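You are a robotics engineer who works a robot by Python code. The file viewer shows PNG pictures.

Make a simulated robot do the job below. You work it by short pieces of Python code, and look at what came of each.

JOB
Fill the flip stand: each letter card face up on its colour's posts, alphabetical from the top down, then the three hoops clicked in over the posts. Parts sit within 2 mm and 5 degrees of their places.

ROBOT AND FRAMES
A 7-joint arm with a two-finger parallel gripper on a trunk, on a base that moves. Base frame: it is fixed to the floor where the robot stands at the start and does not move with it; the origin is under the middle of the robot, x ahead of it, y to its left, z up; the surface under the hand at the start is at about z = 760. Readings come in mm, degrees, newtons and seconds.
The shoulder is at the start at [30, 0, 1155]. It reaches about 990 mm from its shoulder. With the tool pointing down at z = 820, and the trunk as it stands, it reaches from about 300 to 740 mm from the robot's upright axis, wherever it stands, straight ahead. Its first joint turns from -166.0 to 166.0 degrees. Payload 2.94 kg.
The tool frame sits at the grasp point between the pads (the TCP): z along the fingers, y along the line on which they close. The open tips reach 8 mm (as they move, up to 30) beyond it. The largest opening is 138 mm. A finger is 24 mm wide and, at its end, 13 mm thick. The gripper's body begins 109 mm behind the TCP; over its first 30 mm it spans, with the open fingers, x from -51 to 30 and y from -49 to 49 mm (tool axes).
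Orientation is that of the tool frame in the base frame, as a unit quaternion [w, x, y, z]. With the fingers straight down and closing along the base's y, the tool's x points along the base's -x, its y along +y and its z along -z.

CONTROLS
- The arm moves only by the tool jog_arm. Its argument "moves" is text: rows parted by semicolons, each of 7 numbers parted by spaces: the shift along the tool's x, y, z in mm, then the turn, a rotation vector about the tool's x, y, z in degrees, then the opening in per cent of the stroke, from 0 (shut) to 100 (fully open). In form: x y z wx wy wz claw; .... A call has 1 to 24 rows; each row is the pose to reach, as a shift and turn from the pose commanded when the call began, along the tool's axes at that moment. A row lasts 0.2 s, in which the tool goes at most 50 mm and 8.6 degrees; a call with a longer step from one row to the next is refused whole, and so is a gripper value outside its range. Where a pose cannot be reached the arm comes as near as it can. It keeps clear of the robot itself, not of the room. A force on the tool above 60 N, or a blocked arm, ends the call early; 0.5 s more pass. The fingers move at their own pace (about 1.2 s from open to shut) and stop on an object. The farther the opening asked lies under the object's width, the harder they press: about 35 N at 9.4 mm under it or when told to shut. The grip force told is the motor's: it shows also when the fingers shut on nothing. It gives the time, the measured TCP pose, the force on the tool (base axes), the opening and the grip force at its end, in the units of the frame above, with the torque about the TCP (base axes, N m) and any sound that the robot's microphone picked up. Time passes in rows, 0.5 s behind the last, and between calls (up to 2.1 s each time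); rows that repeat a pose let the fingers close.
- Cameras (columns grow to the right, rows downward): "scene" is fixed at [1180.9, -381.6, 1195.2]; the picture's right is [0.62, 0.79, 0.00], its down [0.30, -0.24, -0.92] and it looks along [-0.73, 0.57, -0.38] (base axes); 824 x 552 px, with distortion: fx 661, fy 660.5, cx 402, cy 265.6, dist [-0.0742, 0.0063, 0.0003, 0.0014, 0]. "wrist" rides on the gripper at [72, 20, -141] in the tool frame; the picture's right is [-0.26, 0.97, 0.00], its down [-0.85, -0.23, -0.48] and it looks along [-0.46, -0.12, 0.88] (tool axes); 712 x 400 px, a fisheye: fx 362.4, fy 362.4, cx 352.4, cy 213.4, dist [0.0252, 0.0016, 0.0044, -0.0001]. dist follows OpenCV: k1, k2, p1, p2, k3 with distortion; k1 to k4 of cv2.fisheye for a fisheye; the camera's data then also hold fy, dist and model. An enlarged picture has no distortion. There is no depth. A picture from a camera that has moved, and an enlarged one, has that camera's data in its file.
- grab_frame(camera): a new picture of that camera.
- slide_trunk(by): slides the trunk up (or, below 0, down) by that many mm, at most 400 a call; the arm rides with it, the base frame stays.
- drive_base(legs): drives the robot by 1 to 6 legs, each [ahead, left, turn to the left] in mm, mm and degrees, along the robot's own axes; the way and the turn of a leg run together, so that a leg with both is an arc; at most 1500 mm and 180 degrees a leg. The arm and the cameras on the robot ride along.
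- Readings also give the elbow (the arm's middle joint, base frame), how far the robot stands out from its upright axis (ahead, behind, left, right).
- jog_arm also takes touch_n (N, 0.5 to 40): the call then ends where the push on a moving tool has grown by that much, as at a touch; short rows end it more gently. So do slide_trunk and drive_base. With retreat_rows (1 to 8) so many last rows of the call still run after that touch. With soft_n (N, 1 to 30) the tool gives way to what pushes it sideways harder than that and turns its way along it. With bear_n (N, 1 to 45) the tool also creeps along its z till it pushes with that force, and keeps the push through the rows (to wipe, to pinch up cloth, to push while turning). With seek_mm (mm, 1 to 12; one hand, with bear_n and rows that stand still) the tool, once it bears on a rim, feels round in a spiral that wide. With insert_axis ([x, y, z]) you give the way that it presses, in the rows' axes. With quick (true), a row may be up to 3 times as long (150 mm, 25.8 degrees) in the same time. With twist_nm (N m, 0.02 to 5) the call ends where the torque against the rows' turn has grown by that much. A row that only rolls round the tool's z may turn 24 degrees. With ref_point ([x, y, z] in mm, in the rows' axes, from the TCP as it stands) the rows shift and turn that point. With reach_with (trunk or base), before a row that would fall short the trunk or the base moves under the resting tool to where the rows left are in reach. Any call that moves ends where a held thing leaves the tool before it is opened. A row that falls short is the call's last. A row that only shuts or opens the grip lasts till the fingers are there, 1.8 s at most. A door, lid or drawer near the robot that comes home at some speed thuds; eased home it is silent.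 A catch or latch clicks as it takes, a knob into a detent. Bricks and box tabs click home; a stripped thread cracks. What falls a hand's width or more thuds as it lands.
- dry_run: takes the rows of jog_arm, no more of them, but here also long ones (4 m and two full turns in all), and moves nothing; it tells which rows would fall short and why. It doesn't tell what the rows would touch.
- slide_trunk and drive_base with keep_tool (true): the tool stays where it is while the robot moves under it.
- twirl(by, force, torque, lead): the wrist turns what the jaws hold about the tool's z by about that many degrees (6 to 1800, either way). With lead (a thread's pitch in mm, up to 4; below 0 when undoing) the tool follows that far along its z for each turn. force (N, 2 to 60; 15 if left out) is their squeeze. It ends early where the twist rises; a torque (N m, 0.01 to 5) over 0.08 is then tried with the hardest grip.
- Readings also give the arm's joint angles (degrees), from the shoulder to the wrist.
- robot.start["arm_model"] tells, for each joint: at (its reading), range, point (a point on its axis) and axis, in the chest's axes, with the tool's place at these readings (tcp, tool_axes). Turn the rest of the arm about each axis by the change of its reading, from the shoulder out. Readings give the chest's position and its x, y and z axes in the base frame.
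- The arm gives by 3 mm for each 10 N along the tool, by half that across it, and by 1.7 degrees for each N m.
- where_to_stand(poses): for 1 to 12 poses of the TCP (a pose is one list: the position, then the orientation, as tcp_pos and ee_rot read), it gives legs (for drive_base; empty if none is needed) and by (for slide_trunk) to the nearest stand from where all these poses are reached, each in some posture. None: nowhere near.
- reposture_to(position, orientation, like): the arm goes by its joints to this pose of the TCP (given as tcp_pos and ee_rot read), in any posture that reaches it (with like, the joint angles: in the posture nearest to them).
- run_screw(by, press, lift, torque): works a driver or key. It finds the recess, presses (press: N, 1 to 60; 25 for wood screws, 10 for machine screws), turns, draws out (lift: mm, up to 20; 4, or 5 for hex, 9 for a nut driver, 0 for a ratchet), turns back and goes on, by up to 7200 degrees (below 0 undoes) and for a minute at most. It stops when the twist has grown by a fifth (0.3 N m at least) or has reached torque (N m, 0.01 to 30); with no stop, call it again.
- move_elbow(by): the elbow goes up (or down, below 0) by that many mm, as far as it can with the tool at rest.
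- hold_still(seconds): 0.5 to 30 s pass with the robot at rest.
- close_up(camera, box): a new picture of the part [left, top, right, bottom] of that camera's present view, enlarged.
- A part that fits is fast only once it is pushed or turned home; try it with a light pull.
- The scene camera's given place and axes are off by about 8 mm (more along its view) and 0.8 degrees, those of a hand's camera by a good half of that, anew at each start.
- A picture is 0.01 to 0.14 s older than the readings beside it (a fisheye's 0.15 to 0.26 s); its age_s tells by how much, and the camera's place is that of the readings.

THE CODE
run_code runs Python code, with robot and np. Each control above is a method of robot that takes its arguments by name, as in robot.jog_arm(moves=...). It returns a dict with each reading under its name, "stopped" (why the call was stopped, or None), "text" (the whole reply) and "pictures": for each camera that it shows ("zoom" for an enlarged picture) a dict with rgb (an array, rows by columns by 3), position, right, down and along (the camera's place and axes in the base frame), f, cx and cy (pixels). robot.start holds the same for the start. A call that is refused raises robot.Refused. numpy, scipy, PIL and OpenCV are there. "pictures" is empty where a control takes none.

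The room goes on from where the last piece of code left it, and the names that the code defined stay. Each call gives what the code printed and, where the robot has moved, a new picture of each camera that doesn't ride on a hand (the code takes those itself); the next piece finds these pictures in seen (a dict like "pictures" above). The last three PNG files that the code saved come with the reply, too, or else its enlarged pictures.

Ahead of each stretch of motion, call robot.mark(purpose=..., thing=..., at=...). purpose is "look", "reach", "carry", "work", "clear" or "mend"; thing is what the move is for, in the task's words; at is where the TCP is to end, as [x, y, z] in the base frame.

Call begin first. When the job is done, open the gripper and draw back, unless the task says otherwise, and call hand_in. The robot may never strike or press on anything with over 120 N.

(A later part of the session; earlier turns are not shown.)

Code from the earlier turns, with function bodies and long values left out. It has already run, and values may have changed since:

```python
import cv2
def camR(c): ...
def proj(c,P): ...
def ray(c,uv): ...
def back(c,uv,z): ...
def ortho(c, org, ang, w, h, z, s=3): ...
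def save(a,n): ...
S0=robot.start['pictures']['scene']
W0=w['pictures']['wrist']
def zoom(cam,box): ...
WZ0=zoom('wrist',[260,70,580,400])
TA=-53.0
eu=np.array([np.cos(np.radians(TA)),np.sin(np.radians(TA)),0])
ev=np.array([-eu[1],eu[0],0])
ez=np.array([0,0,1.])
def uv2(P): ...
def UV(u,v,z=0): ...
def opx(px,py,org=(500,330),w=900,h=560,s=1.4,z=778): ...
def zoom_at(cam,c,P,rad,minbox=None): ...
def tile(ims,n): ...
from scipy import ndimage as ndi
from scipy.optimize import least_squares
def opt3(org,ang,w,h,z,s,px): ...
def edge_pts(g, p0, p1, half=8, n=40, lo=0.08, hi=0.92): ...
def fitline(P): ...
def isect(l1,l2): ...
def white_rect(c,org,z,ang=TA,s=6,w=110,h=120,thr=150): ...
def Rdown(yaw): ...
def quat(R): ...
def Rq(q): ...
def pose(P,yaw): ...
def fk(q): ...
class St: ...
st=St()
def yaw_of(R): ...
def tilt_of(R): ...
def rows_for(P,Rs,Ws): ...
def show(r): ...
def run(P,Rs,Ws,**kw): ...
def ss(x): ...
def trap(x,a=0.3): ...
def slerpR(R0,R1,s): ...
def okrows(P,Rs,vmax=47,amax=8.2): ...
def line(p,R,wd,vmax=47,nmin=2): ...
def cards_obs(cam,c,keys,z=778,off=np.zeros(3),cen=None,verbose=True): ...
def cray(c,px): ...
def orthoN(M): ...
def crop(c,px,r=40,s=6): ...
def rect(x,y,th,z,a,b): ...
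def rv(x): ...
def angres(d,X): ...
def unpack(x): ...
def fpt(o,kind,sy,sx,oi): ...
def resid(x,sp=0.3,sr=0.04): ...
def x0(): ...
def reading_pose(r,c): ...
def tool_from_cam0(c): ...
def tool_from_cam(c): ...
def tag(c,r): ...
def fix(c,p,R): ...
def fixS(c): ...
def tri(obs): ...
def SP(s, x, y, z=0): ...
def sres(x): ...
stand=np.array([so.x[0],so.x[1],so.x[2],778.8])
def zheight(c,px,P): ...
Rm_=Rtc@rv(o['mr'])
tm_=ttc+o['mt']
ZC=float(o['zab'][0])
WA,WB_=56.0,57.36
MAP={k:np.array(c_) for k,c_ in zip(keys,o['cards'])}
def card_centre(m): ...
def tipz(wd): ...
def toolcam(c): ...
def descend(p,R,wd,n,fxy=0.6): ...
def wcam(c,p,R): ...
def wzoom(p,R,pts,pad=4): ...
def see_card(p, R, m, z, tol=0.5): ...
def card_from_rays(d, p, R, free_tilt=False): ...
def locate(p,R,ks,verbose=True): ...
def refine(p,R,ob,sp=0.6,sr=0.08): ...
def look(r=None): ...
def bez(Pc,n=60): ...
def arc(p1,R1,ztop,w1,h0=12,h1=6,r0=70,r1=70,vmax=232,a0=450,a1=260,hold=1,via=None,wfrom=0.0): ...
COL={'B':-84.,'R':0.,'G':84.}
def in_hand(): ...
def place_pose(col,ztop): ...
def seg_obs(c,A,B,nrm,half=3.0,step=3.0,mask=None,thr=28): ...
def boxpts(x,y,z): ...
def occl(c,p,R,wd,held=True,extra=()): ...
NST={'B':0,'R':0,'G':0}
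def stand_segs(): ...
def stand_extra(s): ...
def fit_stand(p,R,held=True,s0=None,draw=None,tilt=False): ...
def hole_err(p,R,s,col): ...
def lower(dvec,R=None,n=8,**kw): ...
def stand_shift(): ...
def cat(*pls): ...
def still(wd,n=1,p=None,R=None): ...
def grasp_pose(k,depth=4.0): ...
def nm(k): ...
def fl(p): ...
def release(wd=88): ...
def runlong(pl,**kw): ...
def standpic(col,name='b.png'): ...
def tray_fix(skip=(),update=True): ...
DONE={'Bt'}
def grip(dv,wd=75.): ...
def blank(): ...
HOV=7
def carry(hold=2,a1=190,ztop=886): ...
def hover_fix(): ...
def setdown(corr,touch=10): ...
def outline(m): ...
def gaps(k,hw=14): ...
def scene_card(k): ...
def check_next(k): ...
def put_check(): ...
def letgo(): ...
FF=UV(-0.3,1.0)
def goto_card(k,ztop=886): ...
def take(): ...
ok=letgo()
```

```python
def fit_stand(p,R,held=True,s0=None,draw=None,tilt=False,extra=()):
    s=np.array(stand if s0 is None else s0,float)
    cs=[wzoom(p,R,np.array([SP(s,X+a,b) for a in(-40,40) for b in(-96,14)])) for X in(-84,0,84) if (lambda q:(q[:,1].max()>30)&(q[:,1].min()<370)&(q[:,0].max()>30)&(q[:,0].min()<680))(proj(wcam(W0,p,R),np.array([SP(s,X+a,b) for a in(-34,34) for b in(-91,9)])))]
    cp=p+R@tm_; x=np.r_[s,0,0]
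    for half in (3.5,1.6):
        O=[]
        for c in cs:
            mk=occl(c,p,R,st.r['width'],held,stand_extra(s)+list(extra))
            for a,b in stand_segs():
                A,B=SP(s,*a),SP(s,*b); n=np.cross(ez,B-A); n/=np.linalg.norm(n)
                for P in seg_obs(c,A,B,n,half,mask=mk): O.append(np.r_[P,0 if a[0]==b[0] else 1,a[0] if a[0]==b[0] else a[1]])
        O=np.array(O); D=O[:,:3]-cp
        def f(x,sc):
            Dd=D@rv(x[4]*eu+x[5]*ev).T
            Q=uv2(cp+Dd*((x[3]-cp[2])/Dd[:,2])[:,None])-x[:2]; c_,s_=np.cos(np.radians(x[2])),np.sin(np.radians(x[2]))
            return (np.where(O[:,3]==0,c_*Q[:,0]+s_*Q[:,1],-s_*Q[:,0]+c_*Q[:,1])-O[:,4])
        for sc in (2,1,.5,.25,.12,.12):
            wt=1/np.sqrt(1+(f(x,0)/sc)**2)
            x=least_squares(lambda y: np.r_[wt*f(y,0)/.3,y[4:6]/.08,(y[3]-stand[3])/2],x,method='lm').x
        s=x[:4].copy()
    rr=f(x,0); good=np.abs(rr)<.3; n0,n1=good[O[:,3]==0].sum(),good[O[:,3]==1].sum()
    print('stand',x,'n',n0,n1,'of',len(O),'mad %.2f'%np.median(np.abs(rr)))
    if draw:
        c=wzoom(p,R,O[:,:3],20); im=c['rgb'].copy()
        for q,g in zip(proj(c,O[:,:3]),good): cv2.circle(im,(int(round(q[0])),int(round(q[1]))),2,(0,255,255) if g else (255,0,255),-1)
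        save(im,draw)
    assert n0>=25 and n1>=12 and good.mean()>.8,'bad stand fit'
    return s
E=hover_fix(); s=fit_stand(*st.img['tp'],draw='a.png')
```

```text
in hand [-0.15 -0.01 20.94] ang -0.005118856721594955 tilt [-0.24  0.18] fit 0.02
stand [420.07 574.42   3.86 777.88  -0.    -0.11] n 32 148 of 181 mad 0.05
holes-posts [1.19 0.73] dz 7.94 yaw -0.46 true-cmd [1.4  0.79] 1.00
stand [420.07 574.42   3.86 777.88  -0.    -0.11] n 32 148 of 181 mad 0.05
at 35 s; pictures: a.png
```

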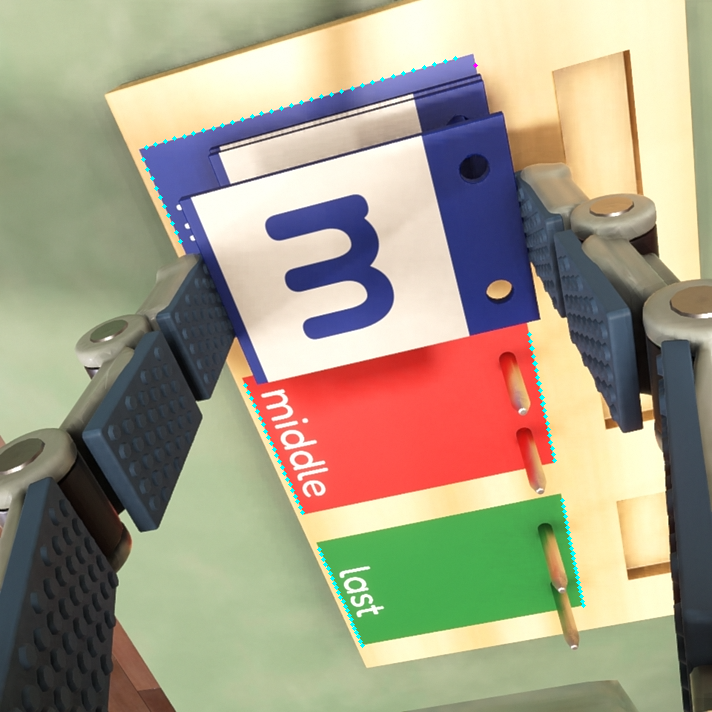

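```python
def fit_stand(p,R,held=True,s0=None,draw=None,extra=()):
    s=np.array(stand if s0 is None else s0,float)
    cs=[wzoom(p,R,np.array([SP(s,X+a,b) for a in(-40,40) for b in(-96,14)])) for X in(-84,0,84) if (lambda q:(q[:,1].max()>30)&(q[:,1].min()<370)&(q[:,0].max()>30)&(q[:,0].min()<680))(proj(wcam(W0,p,R),np.array([SP(s,X+a,b) for a in(-34,34) for b in(-91,9)])))]
    cp=p+R@tm_; tl=np.zeros(2)
    mks=[occl(c,p,R,st.r['width'],held,stand_extra(s)+list(extra)) for c in cs]
    for half in (4.5,3.0,2.2):
        O=[]
        for c,mk in zip(cs,mks):
            c['right'],c['down'],c['along']=(R@Rm_).T
            for a,b in stand_segs():
                A,B=SP(s,*a),SP(s,*b); n=np.cross(ez,B-A); n/=np.linalg.norm(n)
                for P in seg_obs(c,A,B,n,half,mask=mk): O.append(np.r_[P,0 if a[0]==b[0] else 1,a[0] if a[0]==b[0] else a[1]])
        O=np.array(O); D=O[:,:3]-cp; x=np.r_[s,0,0]
        def f(x):
            Dd=D@rv(x[4]*eu+x[5]*ev).T
            Q=uv2(cp+Dd*((x[3]-cp[2])/Dd[:,2])[:,None])-x[:2]; c_,s_=np.cos(np.radians(x[2])),np.sin(np.radians(x[2]))
            return (np.where(O[:,3]==0,c_*Q[:,0]+s_*Q[:,1],-s_*Q[:,0]+c_*Q[:,1])-O[:,4])
        for sc in (2,1,.5,.25,.12,.12):
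            wt=1/np.sqrt(1+(f(x)/sc)**2)
            x=least_squares(lambda y: np.r_[wt*f(y)/.25,(y[4:6]+tl)/.2,(y[3]-stand[3])/2],x,method='lm').x
        s=x[:4].copy(); tl+=x[4:]; R=rv(x[4]*eu+x[5]*ev)@R; p=cp-R@tm_
    rr=f(x); good=np.abs(rr)<.3; n0,n1=good[O[:,3]==0].sum(),good[O[:,3]==1].sum()
    print('stand',s,tl,'n',n0,n1,'of',len(O),'mad %.2f'%np.median(np.abs(rr)))
    if draw:
        c=wzoom(p,R,O[:,:3],20); im=c['rgb'].copy()
        for q,g in zip(proj(c,O[:,:3]),good): cv2.circle(im,(int(round(q[0])),int(round(q[1]))),2,(0,255,255) if g else (255,0,255),-1)
        save(im,draw)
    assert n0>=25 and n1>=12 and good.mean()>.8,'bad stand fit'
    st.fp=(p,R)
    return s
def hover_fix(draw=None):
    col=st.k[0]; in_hand(); s=fit_stand(*st.img['tp'],draw=draw); pg,Rg=st.fp; E=hole_err(pg,Rg,s,col)
    d=uv2(E[1]-E[0]); ye=np.degrees(d[1]/34)
    tr=pg-(SP(s,COL[col],0)-SP(stand,COL[col],0))-st.p
    st.E=E.mean(0); st.ye=ye; st.s=s; st.tr=tr; st.above=E[:,2].mean()+30-3*NST[col]
    print('holes-posts',uv2(E.mean(0)),'dz %.2f'%E[:,2].mean(),'above stack %.2f'%st.above,'yaw %.2f'%ye,'true-cmd',uv2(tr),'%.2f'%tr[2])
    return E
def setdown(corr,touch=10):
    col=st.k[0]; gap=max(tipz(80)+1.7-st.hp[2]-3,0)+(0.0 if NST[col] else 0.3)
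    dz=st.above-gap
    print('down',round(dz,1),'gap',round(gap,1),'corr',np.round(corr,2))
    r=lower(np.r_[UV(*corr)[:2],-dz],R=rv([0,0,-st.ye*(abs(st.ye)>.6)])@st.R,n=8,touch_n=touch)
    hover_fix(); return r
def put_check():
    col=st.k[0]; s=fit_stand(*look(),held=False); pg,Rg=st.fp; c0=uv2(SP(s,COL[col],-39))
    d=see_card(pg,Rg,np.r_[c0,s[2]],s[3]+3*NST[col],tol=1.2)
    if d is None: print('card not measured'); return False
    x,e=card_from_rays(d,pg,Rg,True); top=x[3]-s[3]
    print(st.k,'vs place',x[:2]-c0,'ang %.2f'%(x[2]-s[2]),'top %.2f (want %d)'%(top,3*NST[col]),'tilt',x[4:])
    return abs(top-3*NST[col])<1.2 and np.abs(x[4:]).max()<1.2
E=hover_fix('a.png')
```

```text
in hand [-0.15 -0.01 20.94] ang -0.005646124604210101 tilt [-0.24  0.18] fit 0.02
stand [421.33 574.67   3.75 779.18] [ 0.04 -0.5 ] n 175 146 of 321 mad 0.02
holes-posts [1.35 0.45] dz 7.26 above stack 31.26 yaw -0.35 true-cmd [1.34 0.49] 0.30
at 35 s; pictures: a.png
```

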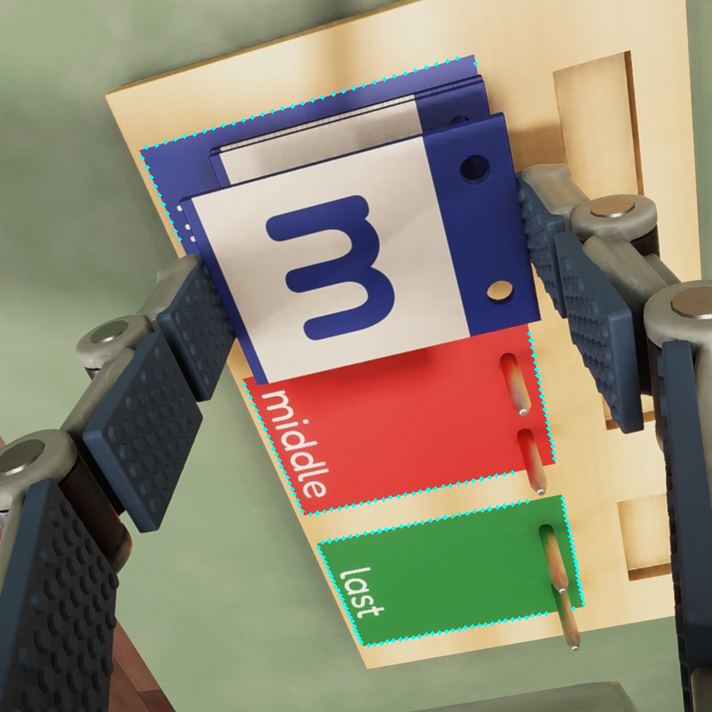

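```python
EXP={'B':np.array([.4,1.0]),'R':np.array([.4,1.0]),'G':np.array([.4,1.0])}
def put(b=0.6):
    col=st.k[0]; E2=uv2(st.E); assert np.abs(E2).max()<5
    corr=-E2+b*(uv2(st.tr)-EXP[col])
    r=setdown(corr)
    ok=(not r['stopped']) and st.above<5 and np.abs(uv2(st.E)).max()<1.3
    EXP[col]=.6*EXP[col]+.4*uv2(st.tr)
    if not ok: standpic(col); raise Exception('check set-down')
    if not letgo(): standpic(col); raise Exception('check card')
put(); standpic('B')
FF=UV(-0.5,0.2,-0.5)
goto_card('Ru'); save(st.img['rgb'],'a.png')
```

```text
down 28.1 gap 3.1 corr [-0.78 -0.76]
t 36.8 uv [337.62 537.43] z 810.7 yaw -49.54 tilt [-0.05 -0.16] | cmd err [ 0.3  -0.25 -0.98] | F [0.6, 0.0, 0.0] w 80.1 ff 13.6 stop None
in hand [-0.15 -0.01 20.96] ang -0.009414719375012037 tilt [-0.34  0.15] fit 0.02
stand [420.69 573.24   3.18 775.45] [-0.01  0.03] n 243 128 of 371 mad 0.03
holes-posts [-0.59  0.06] dz -18.48 above stack 5.52 yaw 0.15 true-cmd [0.35 0.92] 2.78
Traceback (most recent call last):
  File "code35", line 11, in <module>
    put(); standpic('B')
    ~~~^^
  File "code35", line 9, in put
    if not ok: standpic(col); raise Exception('check set-down')
                              ^^^^^^^^^^^^^^^^^^^^^^^^^^^^^^^^^
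Exception: check set-down
at 37 s; pictures: scene, b.png
```

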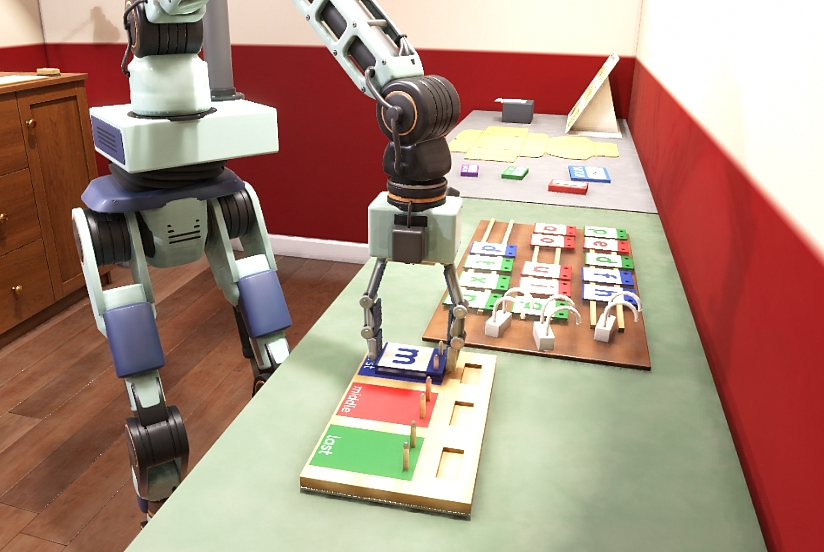

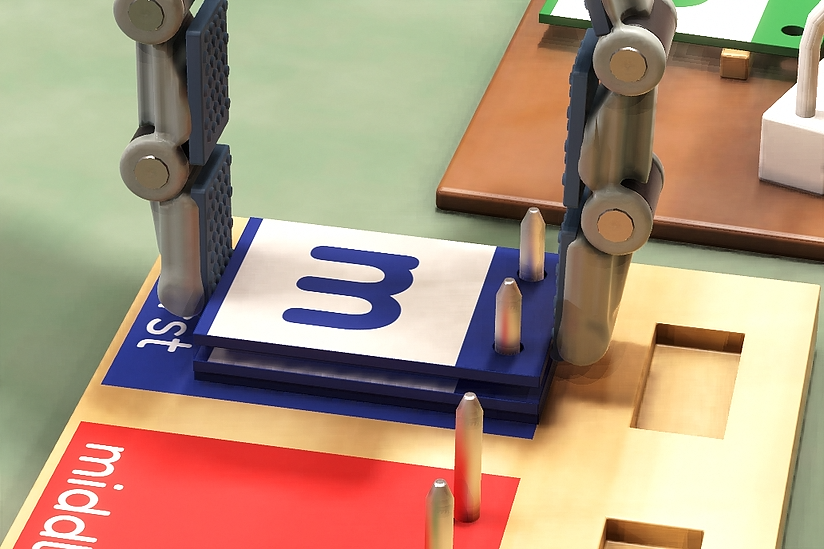

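```python
def put(b=0.6):
    col=st.k[0]; E2=uv2(st.E); assert np.abs(E2).max()<5
    corr=-E2+b*(uv2(st.tr)-EXP[col])
    r=setdown(corr); now=st.above+st.s[3]-(stand[3]-.5); print('above now %.1f'%now)
    ok=(not r['stopped']) and now<5.2 and np.abs(uv2(st.E)).max()<1.3
    EXP[col]=.6*EXP[col]+.4*uv2(st.tr)
    if not ok: standpic(col); raise Exception('check set-down')
    if not letgo(): standpic(col); raise Exception('check card')
assert letgo(); standpic('B')
FF=UV(-0.5,0.2,-0.5)
goto_card('Ru'); save(st.img['rgb'],'a.png')
```

```text
t 37.3 uv [337.58 537.21] z 810.7 yaw -49.54 tilt [-0.05 -0.16] | cmd err [ 0.26 -0.47 -0.98] | F [0.2, 0.0, 0.4] w 87.8 ff 0.1 stop None
stand [420.72 573.13   3.17 778.35] [-0.03  0.02] n 249 127 of 376 mad 0.02
Bm vs place [-0.49 -0.17] ang 0.26 top 9.06 (want 9) tilt [ 0.03 -0.07]
Ru scene-map [-0.04  0.2   0.02] gaps [15.57 16.44]
rows 17 direct False open 83.21727117815338
t 40.8 uv [-22.69 673.59] z 808.6 yaw -52.82 tilt [0.05 0.15] | cmd err [-0.38  1.72 -2.18] | F [0.1, -0.1, 0.0] w 83.0 ff 0.0 stop None
seen ['Bd', 'Gt', 'Ru', 'Ri', 'Gg'] corr [ 0.02 -0.45] [ 0.87 -0.03  0.05 -0.07] true-cmd [0.02 1.28] -1.12 yaw err 0.11
card in tool [-0.48 -1.49 31.05]
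at 41 s; pictures: scene, b.png, a.png
```

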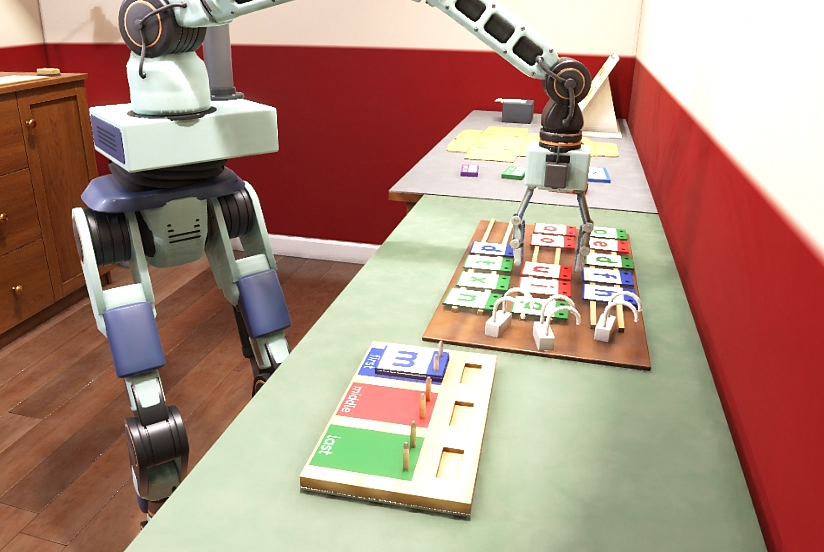

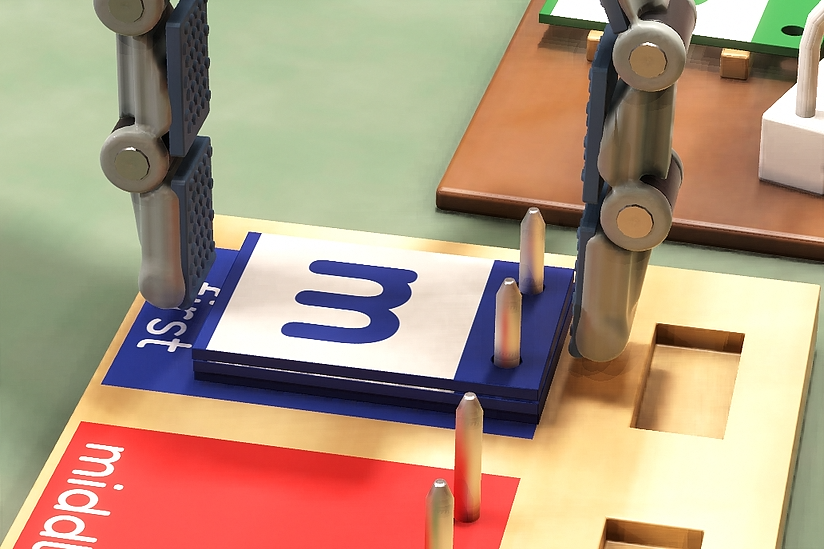

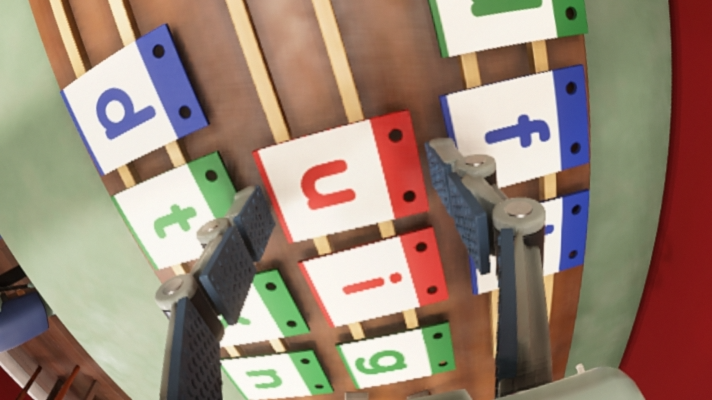

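```python
HOOPS=[np.array([[176,605],[235,665]]),np.array([[180,665],[236,745]]),np.array([[142,748],[194,812]])]
def clearance(pl,held):
    P=np.vstack([st.p,pl[0],pl[0][-1:],pl[0][-1:]]); t=np.arange(len(P))*.2; tt=np.arange(0,t[-1],.02)
    Q=np.stack([np.interp(tt,t,P[:,i]) for i in range(3)],1); F=Q.copy()
    for i in range(1,len(Q)): F[i]=F[i-1]+(Q[i]-F[i-1])*.02/.15
    Q=np.vstack([Q,F]); q=uv2(Q); zb=Q[:,2]-30; best=99
    wide=abs(((yaw_of(pl[1][-1])-TA)+90)%180-90)>20 or abs(((yaw_of(st.R)-TA)+90)%180-90)>20
    h=np.array([62,62]) if wide else np.array([31 if held else 17,62])
    for B in HOOPS:
        d=np.maximum(np.maximum(B[0]-(q+h),(q-h)-B[1]),0); best=min(best,np.sqrt((d**2).sum(1)+np.maximum(zb-833,0)**2).min())
    return best
def carry(hold=2,a1=190,ztop=886):
    col=st.k[0]; PH,RH=place_pose(col,stand[3]+30+3+HOV); PH=PH-UV(*EXP[col])*.8
    fin=PH-ez*(30+HOV-3*NST[col]-3)
    for r0 in (150,120,90,70,50,30,15,5):
        pl=arc(PH,RH,ztop,st.w,h0=10,h1=5,r0=r0,r1=60 if col=='B' else 100,a1=a1,hold=hold)
        if clearance(pl,True)>=15: break
    else: raise Exception('clearance')
    print('rows',len(pl[0]),'r0',r0,'clear %.0f'%clearance(pl,True))
    robot.mark(purpose='carry',thing=nm(st.k),at=fl(fin))
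    runlong(pl); return hover_fix()
def goto_card(k,ztop=886):
    ok=check_next(k); g=gaps(k); col0=st.k[0]; st.k=k; G,RG=grasp_pose(k,3.7); G=G+getattr(st,'off',0)
    direct=ok and g.min()>=19.5
    wd=88 if g.min()>=19.5 else float(np.clip(80+(g.min()-13)*1.25,82.5,85)); st.direct=direct
    for r1 in (150,120,90,70,50,30,15,5):
        pl=arc(G+FF+(0 if direct else 11*ez),RG,ztop,wd,h0=25,h1=18 if direct else 6,r0=60,r1=r1,a1=170,hold=1 if direct else 2,wfrom=.2)
        if clearance(pl,False)>=15: break
    else: raise Exception('clearance')
    print('rows',len(pl[0]),'r1',r1,'clear %.0f'%clearance(pl,False),'direct',direct,'open',wd)
    robot.mark(purpose='reach',thing=nm(k),at=fl(G))
    runlong(pl); pp,RR=tray_fix(); st.pp,st.RR=pp,RR
    print('card in tool',(card_centre(MAP[k])-pp)@RR)
take(); E=carry(); standpic('R'); save(st.img['rgb'],'a.png')
```

```text
t 41.9 uv [-22.27 671.65] z 802.1 yaw -52.82 tilt [0.05 0.15] | cmd err [-0.45  1.26  0.7 ] | F [0.3, -0.2, -0.3] w 83.0 ff 0.1 stop None
t 42.9 uv [-22.35 671.71] z 802.1 yaw -52.82 tilt [0.05 0.15] | cmd err [-0.53  1.32  0.7 ] | F [0.4, -0.4, 0.6] w 79.8 ff 14.7 stop None
seen ['Bd', 'Gt', 'Ru', 'Ri', 'Gg', 'Bf'] corr [0.53 0.1 ] [ 0.1  -0.    0.06 -0.02] true-cmd [0.84 0.9 ] 0.89 yaw err 0.10
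in hand [ 0.78  0.02 23.61] ang 0.021937655282811594 tilt [-0.06 -0.15] fit 0.03
Traceback (most recent call last):
  File "code37", line 35, in <module>
    take(); E=carry(); standpic('R'); save(st.img['rgb'],'a.png')
    ~~~~^^
  File "code31", line 54, in take
    assert 77<st.r['width']<81 and st.r['finger_force']>10 and 19<st.hp[2]<23.5
           ^^^^^^^^^^^^^^^^^^^^^^^^^^^^^^^^^^^^^^^^^^^^^^^^^^^^^^^^^^^^^^^^^^^^
AssertionError
at 43 s; pictures: scene, 309_zoom.png, 310_zoom.png, 312_zoom.png
```

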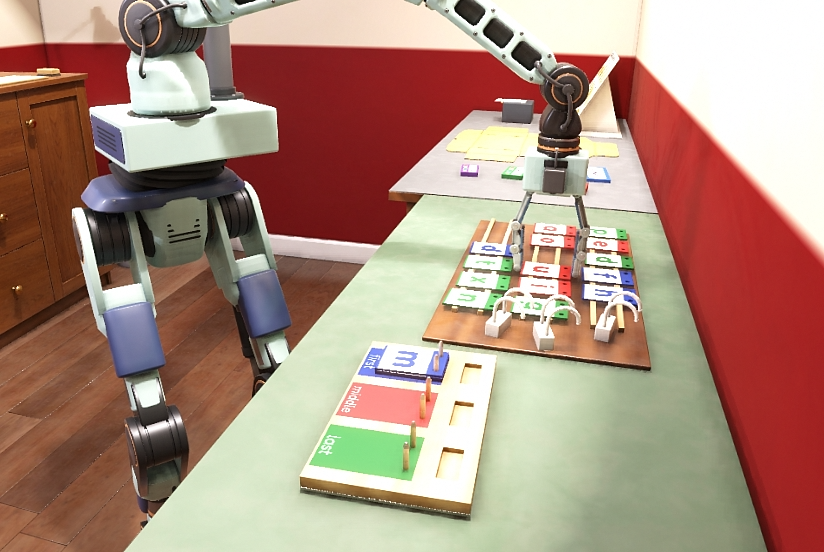

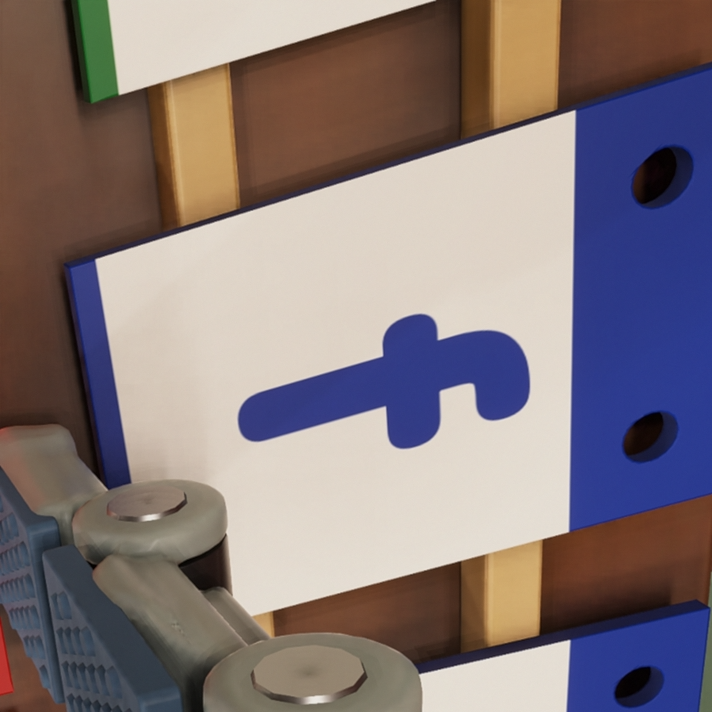

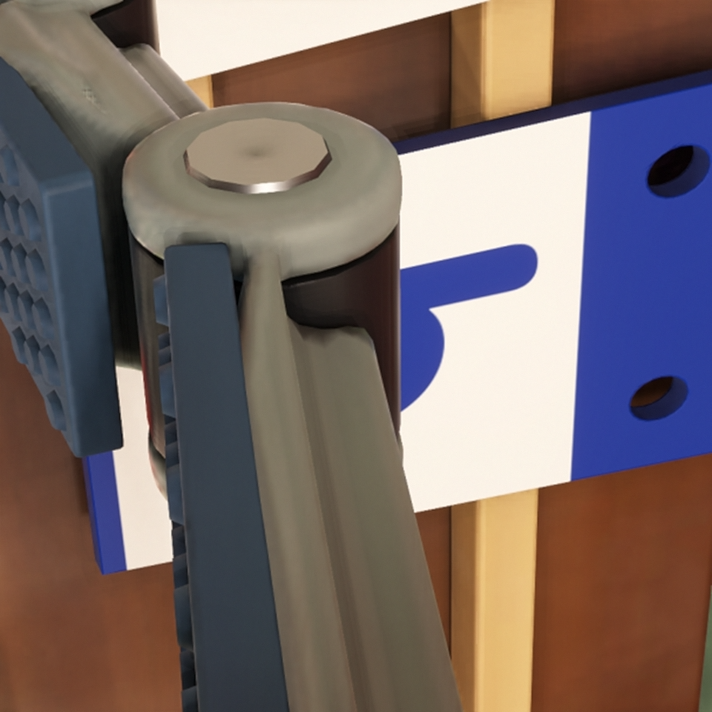

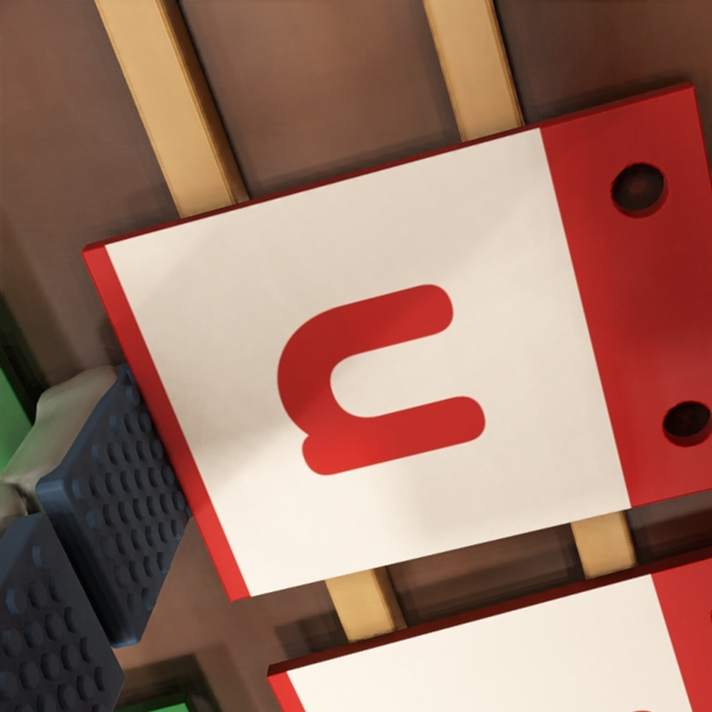

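```python
def take():
    k=st.k; G,RG=grasp_pose(k,3.9); G=G+getattr(st,'off',0); d=G-st.pp
    if st.direct:
        d[2]=0; grip(d*.8)
    else:
        d[2]=0.75*(G[2]-0.5-st.p[2])+0.25*d[2]
        pl=descend(st.p+d,st.R,st.w,4,.5); r=run(*pl,touch_n=5)
        if r['stopped']: raise Exception('touch')
        grip(np.zeros(3))
    pp,RR=tray_fix(skip=[k]); in_hand()
    assert 77<st.r['width']<81 and st.r['finger_force']>10 and 18.5<st.hp[2]<23.7
E=carry(); standpic('R'); save(st.img['rgb'],'a.png')
```

```text
rows 18 r0 150 clear 22
t 46.6 uv [424.32 543.98] z 843.0 yaw -50.16 tilt [0. 0.] | cmd err [1.73 1.74 0.47] | F [-0.6, -0.6, 1.1] w 79.8 ff 13.9 stop None
in hand [ 0.8  -0.02 23.72] ang 0.024457334043861412 tilt [-0.21 -0.12] fit 0.12
stand [420.97 574.17   3.11 778.01] [-0.05 -0.04] n 162 114 of 276 mad 0.03
holes-posts [1.3 0.3] dz 8.02 above stack 38.02 yaw -0.26 true-cmd [1.44 1.18] 1.15
at 47 s; pictures: scene, b.png, a.png
```

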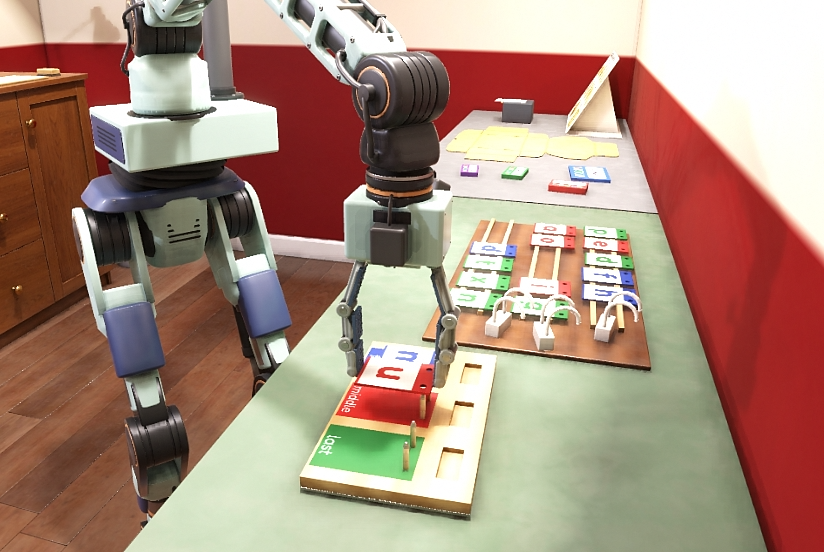

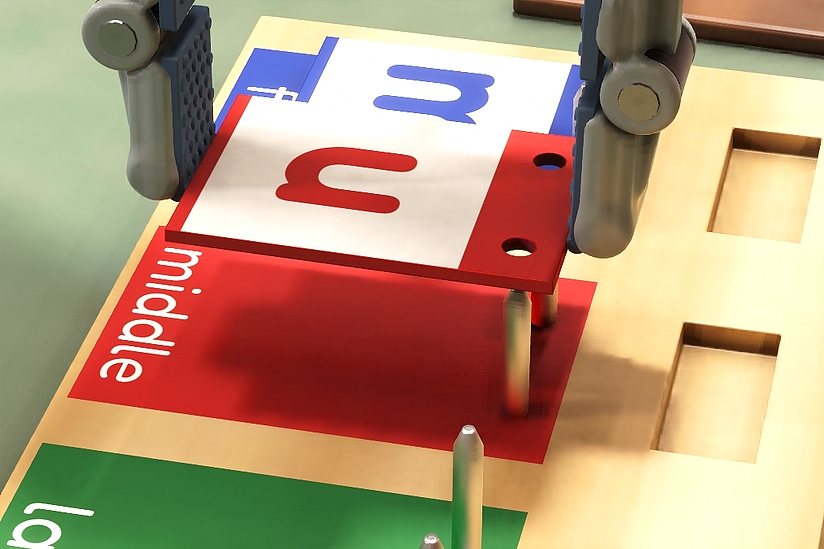

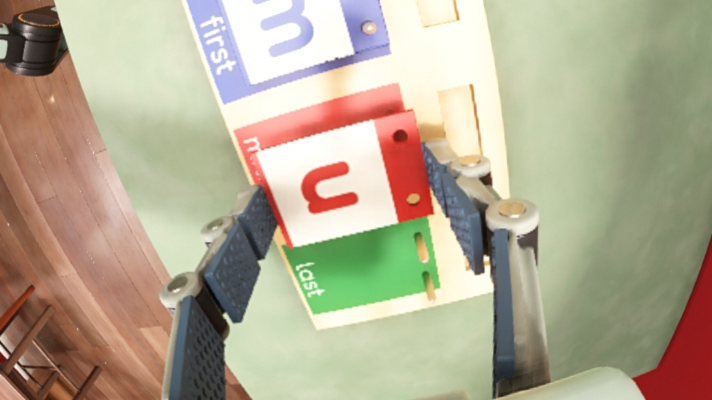

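```python
def setdown(corr,touch=10):
    col=st.k[0]; gap=max(tipz(80)+1.7-st.hp[2]-3,0)+(0.0 if NST[col] else 0.3)
    dz=st.above-0.7*(st.tr[2]-0.3)-gap
    print('down',round(dz,1),'gap',round(gap,1),'corr',np.round(corr,2))
    r=lower(np.r_[UV(*corr)[:2],-dz],R=rv([0,0,-st.ye*(abs(st.ye)>.6)])@st.R,n=8,touch_n=touch)
    hover_fix(); return r
put(); standpic('R')
FF=UV(-0.4,-0.6,-0.3)
goto_card('Ro'); save(st.img['rgb'],'a.png')
```

```text
down 36.8 gap 0.6 corr [-0.67 -0.2 ]
t 48.8 uv [423.59 543.02] z 805.2 yaw -50.05 tilt [ 0.15 -0.05] | cmd err [ 1.68  0.98 -0.56] | F [0.2, 0.7, -0.8] w 79.8 ff 14.1 stop None
in hand [ 0.8  -0.02 23.71] ang 0.03168085934581155 tilt [-0.19 -0.13] fit 0.12
stand [421.51 573.3    3.16 778.14] [-0.12 -0.1 ] n 230 96 of 326 mad 0.04
holes-posts [0.16 0.29] dz -29.43 above stack 0.57 yaw -0.19 true-cmd [1.01 1.4 ] 0.50
above now 0.4
t 49.4 uv [423.49 543.22] z 805.2 yaw -50.05 tilt [ 0.15 -0.05] | cmd err [ 1.58  1.18 -0.56] | F [-0.4, 0.0, 0.6] w 88.4 ff 0.1 stop None
stand [421.47 573.39   3.18 778.06] [-0.08 -0.08] n 236 94 of 330 mad 0.04
Ru vs place [-0.11  0.44] ang -0.19 top 2.91 (want 3) tilt [ 0.05 -0.12]
Ro scene-map [ 0.36  0.13 -0.07] gaps [99.   14.87]
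rows 22 r1 150 clear 23 direct False open 82.5
t 53.9 uv [-169.93  672.61] z 811.2 yaw -49.90 tilt [-0.05  0.1 ] | cmd err [0.18 1.58 0.22] | F [0.6, 0.3, 0.2] w 82.3 ff 0.1 stop None
seen ['Gt', 'Ro', 'Re'] corr [ 0.18 -0.13] [ 0.04 -0.08  0.09 -0.04] true-cmd [1.04 1.28] 0.4 yaw err -0.03
card in tool [ 0.66 -0.59 32.77]
at 54 s; pictures: scene, b.png, a.png
```

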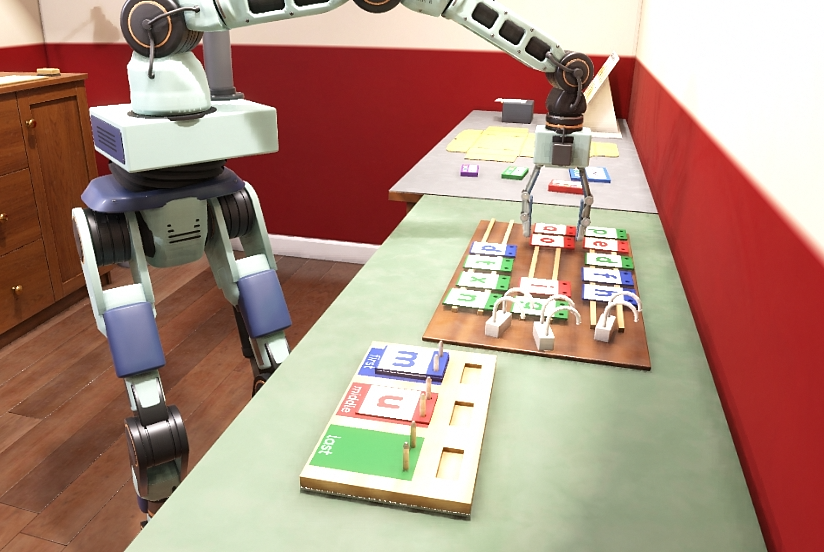

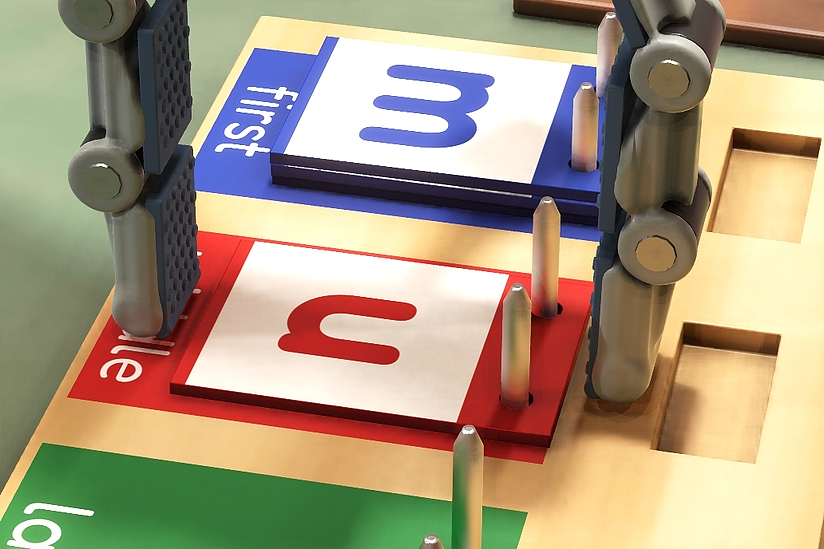

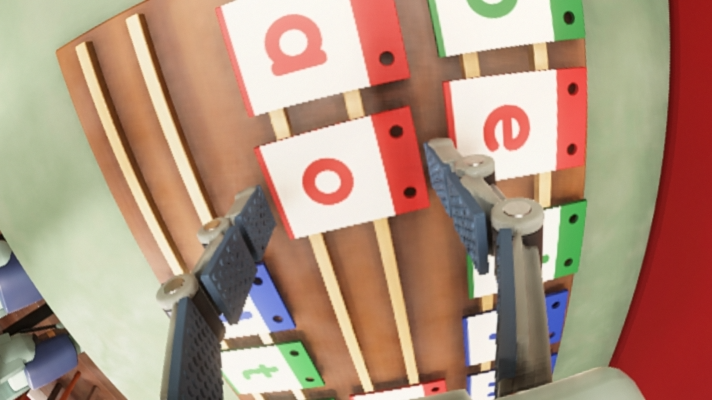

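```python
take(); E=carry(); standpic('R')
```

```text
t 55.0 uv [-171.06  671.45] z 799.3 yaw -49.90 tilt [-0.05  0.1 ] | cmd err [-0.3   1.1  -0.31] | F [-0.2, 0.0, 0.3] w 82.3 ff 0.0 stop None
t 56.0 uv [-170.92  671.47] z 799.4 yaw -49.90 tilt [-0.05  0.1 ] | cmd err [-0.16  1.12 -0.21] | F [-0.1, 0.0, 0.5] w 79.7 ff 13.6 stop None
seen ['Ro', 'Re'] corr [ 0.3  -0.45] [ 0.67  0.02 -0.01 -0.09] true-cmd [0.62 0.6 ] 0.85 yaw err -0.03
   Ro moved [-0.06 -0.62 -0.03] z -0.12
in hand [-0.39 -0.03 22.11] ang 0.11967352217161853 tilt [ 0.08 -0.06] fit 0.05
rows 21 r0 150 clear 23
t 60.3 uv [423.25 541.4 ] z 840.3 yaw -49.90 tilt [0.1  0.05] | cmd err [ 2.03 -0.69 -0.55] | F [-0.9, -0.7, -1.2] w 79.7 ff 13.4 stop None
in hand [-0.39 -0.03 22.12] ang 0.12540813138282836 tilt [ 0.07 -0.14] fit 0.09
stand [420.91 573.32   3.25 778.62] [-0.05  0.05] n 162 89 of 251 mad 0.03
holes-posts [ 0.53 -1.27] dz 6.39 above stack 33.39 yaw -0.11 true-cmd [ 1.05 -0.31] -0.55
at 60 s; pictures: scene, b.png
```

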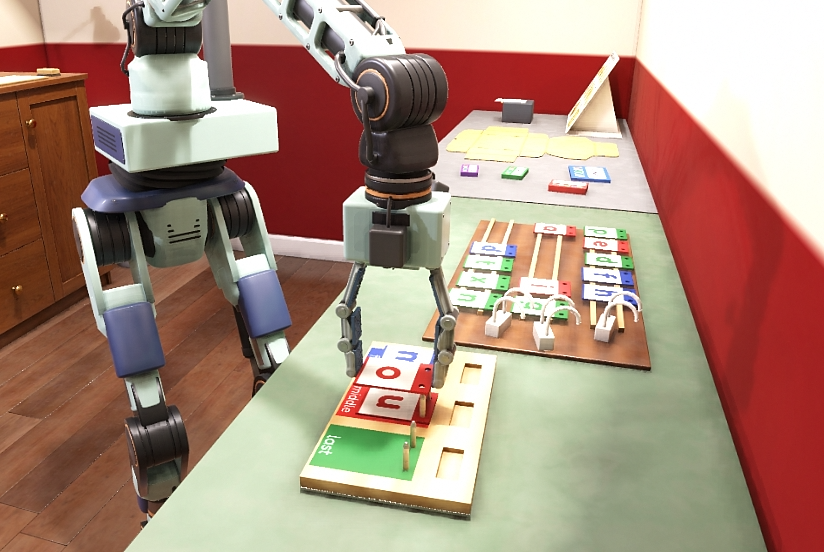

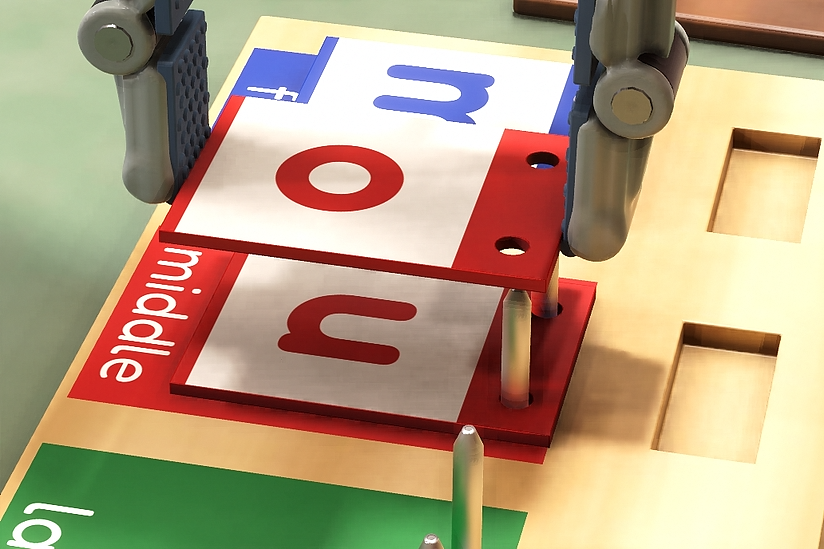

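```python
put(); standpic('R')
pg,Rg=st.fp
def edge_at(p,R,u0,u1):
    A,B=UV(u0,370,760),UV(u1,370,760)
    c=wzoom(p,R,np.array([A-20*ev,A+20*ev,B-20*ev,B+20*ev])); Pq=seg_obs(c,A,B,ev,half=18,step=10,thr=20); return uv2(Pq),c
e,c=edge_at(pg,Rg,280,600); print(e[::3]); save(c['rgb'],'a.png')
print(uv2(back(wcam(WZ0,*tool_from_cam(W0)),[(176,0),(88,130),(0,263)],760)))
```

```text
down 32.0 gap 1.9 corr [-0.28  0.39]
t 62.2 uv [420.83 542.85] z 809.5 yaw -49.90 tilt [0.1  0.05] | cmd err [-0.1   0.36  0.69] | F [0.4, -0.1, 0.1] w 79.7 ff 14.5 stop None
in hand [-0.4  -0.03 22.12] ang 0.12529317623763303 tilt [ 0.1  -0.07] fit 0.11
stand [420.44 573.95   3.19 777.35] [-0.12  0.03] n 229 101 of 330 mad 0.03
holes-posts [-0.6  -0.36] dz -23.21 above stack 3.79 yaw -0.12 true-cmd [0.2  0.23] 1.90
above now 2.8
t 62.8 uv [420.83 542.85] z 809.5 yaw -49.90 tilt [0.1  0.05] | cmd err [-0.1   0.36  0.69] | F [0.8, -0.4, -0.2] w 88.5 ff 0.1 stop None
stand [420.69 574.03   3.2  778.59] [-0.09 -0.04] n 236 102 of 338 mad 0.03
Ro vs place [-0.63 -0.43] ang -0.37 top 5.86 (want 6) tilt [ 0.02 -0.11]
[[282.5  368.5 ]
 [312.5  369.07]
 [342.5  369.59]
 [372.5  370.13]
 [432.5  354.82]
 [462.5  371.49]
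 [492.5  366.43]
 [552.5  385.59]
 [582.5  386.53]]
[[-201.51  361.89]
 [ -92.56  362.73]
 [  42.23  365.1 ]]
at 63 s; pictures: scene, b.png, a.png
```

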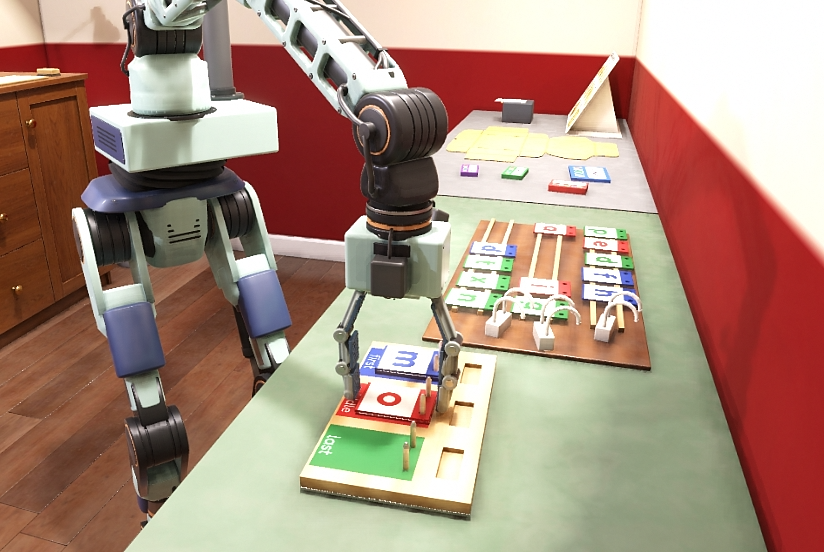

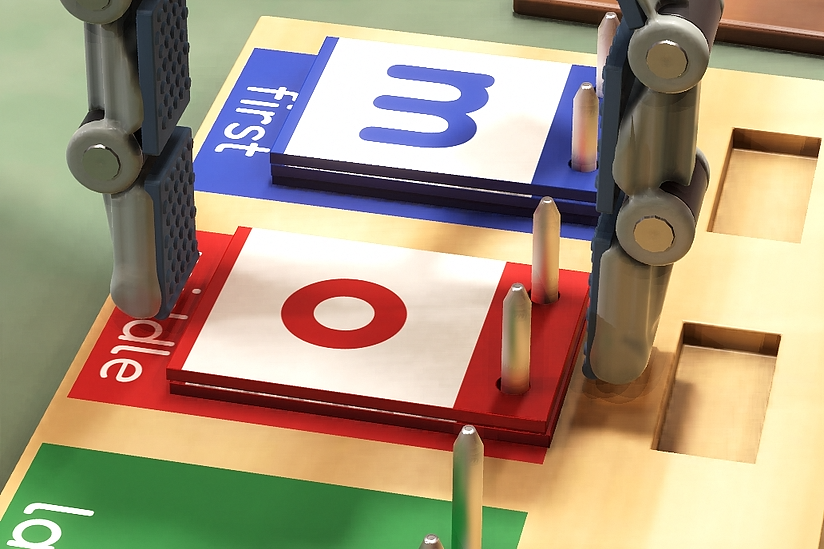

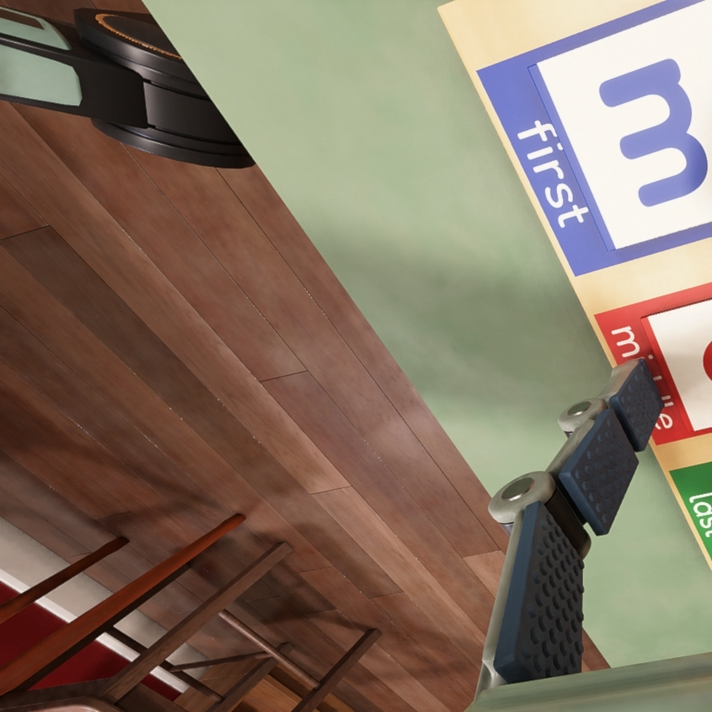

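```python
sh=np.array([31.,0,0])
for az,z in ((55,800),(55,850),(55,886),(-10,805),(-10,886)):
    for rad in (690,695,700,705,710,715,720,725):
        P=sh+rad*np.array([np.cos(np.radians(az)),np.sin(np.radians(az)),0]); P[2]=z
        t=robot.dry_run(moves=rows_for([st.p+60*ez,P],[st.R,Rdown(-51)],[88,88]))['text']
        if 'every row' not in t: print(az,z,rad,t[:260]); break
print({k:(uv2(card_centre(MAP[k])).round(1),gaps(k).round(1)) for k in MAP if k not in DONE})
```

```text
55 800 710 would fall short: row 2 (row 2: the arm is stretched; short by 4.0 mm and 0.0 degrees; the last pose is in reach with the trunk moved by -50.0 mm; with reach_with the robot looks for a place from which the rows are in reach)
55 850 715 would fall short: row 2 (row 2: the arm is stretched; short by 7.0 mm and 0.0 degrees; no clear posture reaches the last pose from here; it does with the base 71.0 mm ahead and 71.0 to the left; it does with the tool turned by [15.0, -2.0, 0.0] degrees about t
55 886 715 would fall short: row 2 (row 2: the arm is stretched; short by 5.0 mm and 0.0 degrees; no clear posture reaches the last pose from here; it does with the base 100.0 mm ahead and 0.0 to the left; it does with the tool turned by [15.0, -2.0, 0.0] degrees about t
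-10 805 710 would fall short: row 2 (row 2: the arm is stretched; short by 7.0 mm and 0.0 degrees; the last pose is in reach with the trunk moved by -50.0 mm; with reach_with the robot looks for a place from which the rows are in reach)
-10 886 715 would fall short: row 2 (row 2: the arm is stretched; short by 10.0 mm and 0.0 degrees; no clear posture reaches the last pose from here; it does with the base 100.0 mm ahead and 0.0 to the left; it does with the tool turned by [-2.0, -15.0, 0.0] degrees about
{'Bd': (array([-95.8, 573.4]), array([99, 99])), 'Gt': (array([-25.6, 575.2]), array([99, 99])), 'Gx': (array([ 51.5, 579. ]), array([99. , 14.2])), 'Gn': (array([124. , 574.4]), array([99. , 17.9])), 'Ra': (array([-240.4,  672.4]), array([99., 15.])), 'Ri': (array([ 46.9, 673.3]), array([14.2, 16.8])), 'Gg': (array([123.5, 672.7]), array([17.9, 99. ])), 'Gp': (array([-249.6,  767.2]), array([15., 99.])), 'Re': (array([-180. ,  767.5]), array([99, 99])), 'Gd': (array([-99., 772.]), array([99, 99])), 'Bf': (array([-26.1, 768.5]), array([99, 99])), 'Bh': (array([ 46.8, 770.6]), array([16.7, 99. ]))}
at 63 s; pictures: scene
```

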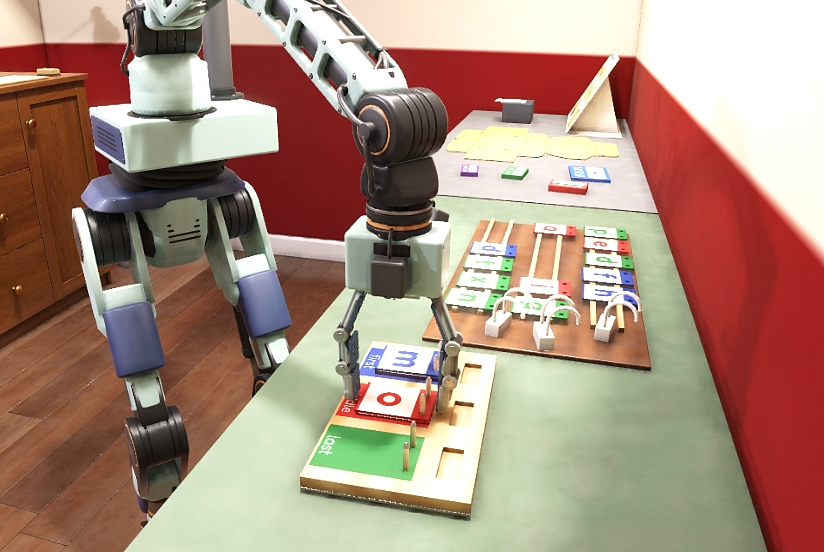

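```python
def scene_zoom(pts,pad=3):
    q=proj(fixS(S0),pts); l,t=q.min(0)-pad; r_,b=q.max(0)+pad; return fixS(zoom('scene',[l,t,r_,b]))
zc=scene_zoom(np.array([UV(a,b,ZC) for a in(-210,110) for b in(620,725)]))
im=ortho(zc,UV(-40,670),TA,340,110,ZC-3,4.5); save(im,'a.png')
for u in(-170,-100,-40,-10):
    g=im[:,int((u+40)*4.5+765)-8:int((u+40)*4.5+765)+8,1].mean(1); v=670-(np.arange(len(g))-247.5)/4.5
    m=(g>150); lab,n=ndi.label(m); print(u,[(round(v[lab==i].min(),1),round(v[lab==i].max(),1)) for i in range(1,n+1) if (lab==i).sum()>10])
zc=scene_zoom(np.array([UV(a,b,ZC) for a in(-290,160) for b in(715,815)]))
im=ortho(zc,UV(-60,765),TA,460,110,ZC-3,3.3); save(im,'b.png')
```

```text
-170 [(np.float64(681.0), np.float64(688.1)), (np.float64(643.2), np.float64(650.3))]
-100 [(np.float64(681.9), np.float64(689.0)), (np.float64(643.9), np.float64(651.2))]
-40 [(np.float64(682.6), np.float64(689.9)), (np.float64(644.8), np.float64(652.1))]
-10 [(np.float64(683.0), np.float64(690.3)), (np.float64(645.0), np.float64(652.3))]
at 63 s; pictures: a.png, b.png
```

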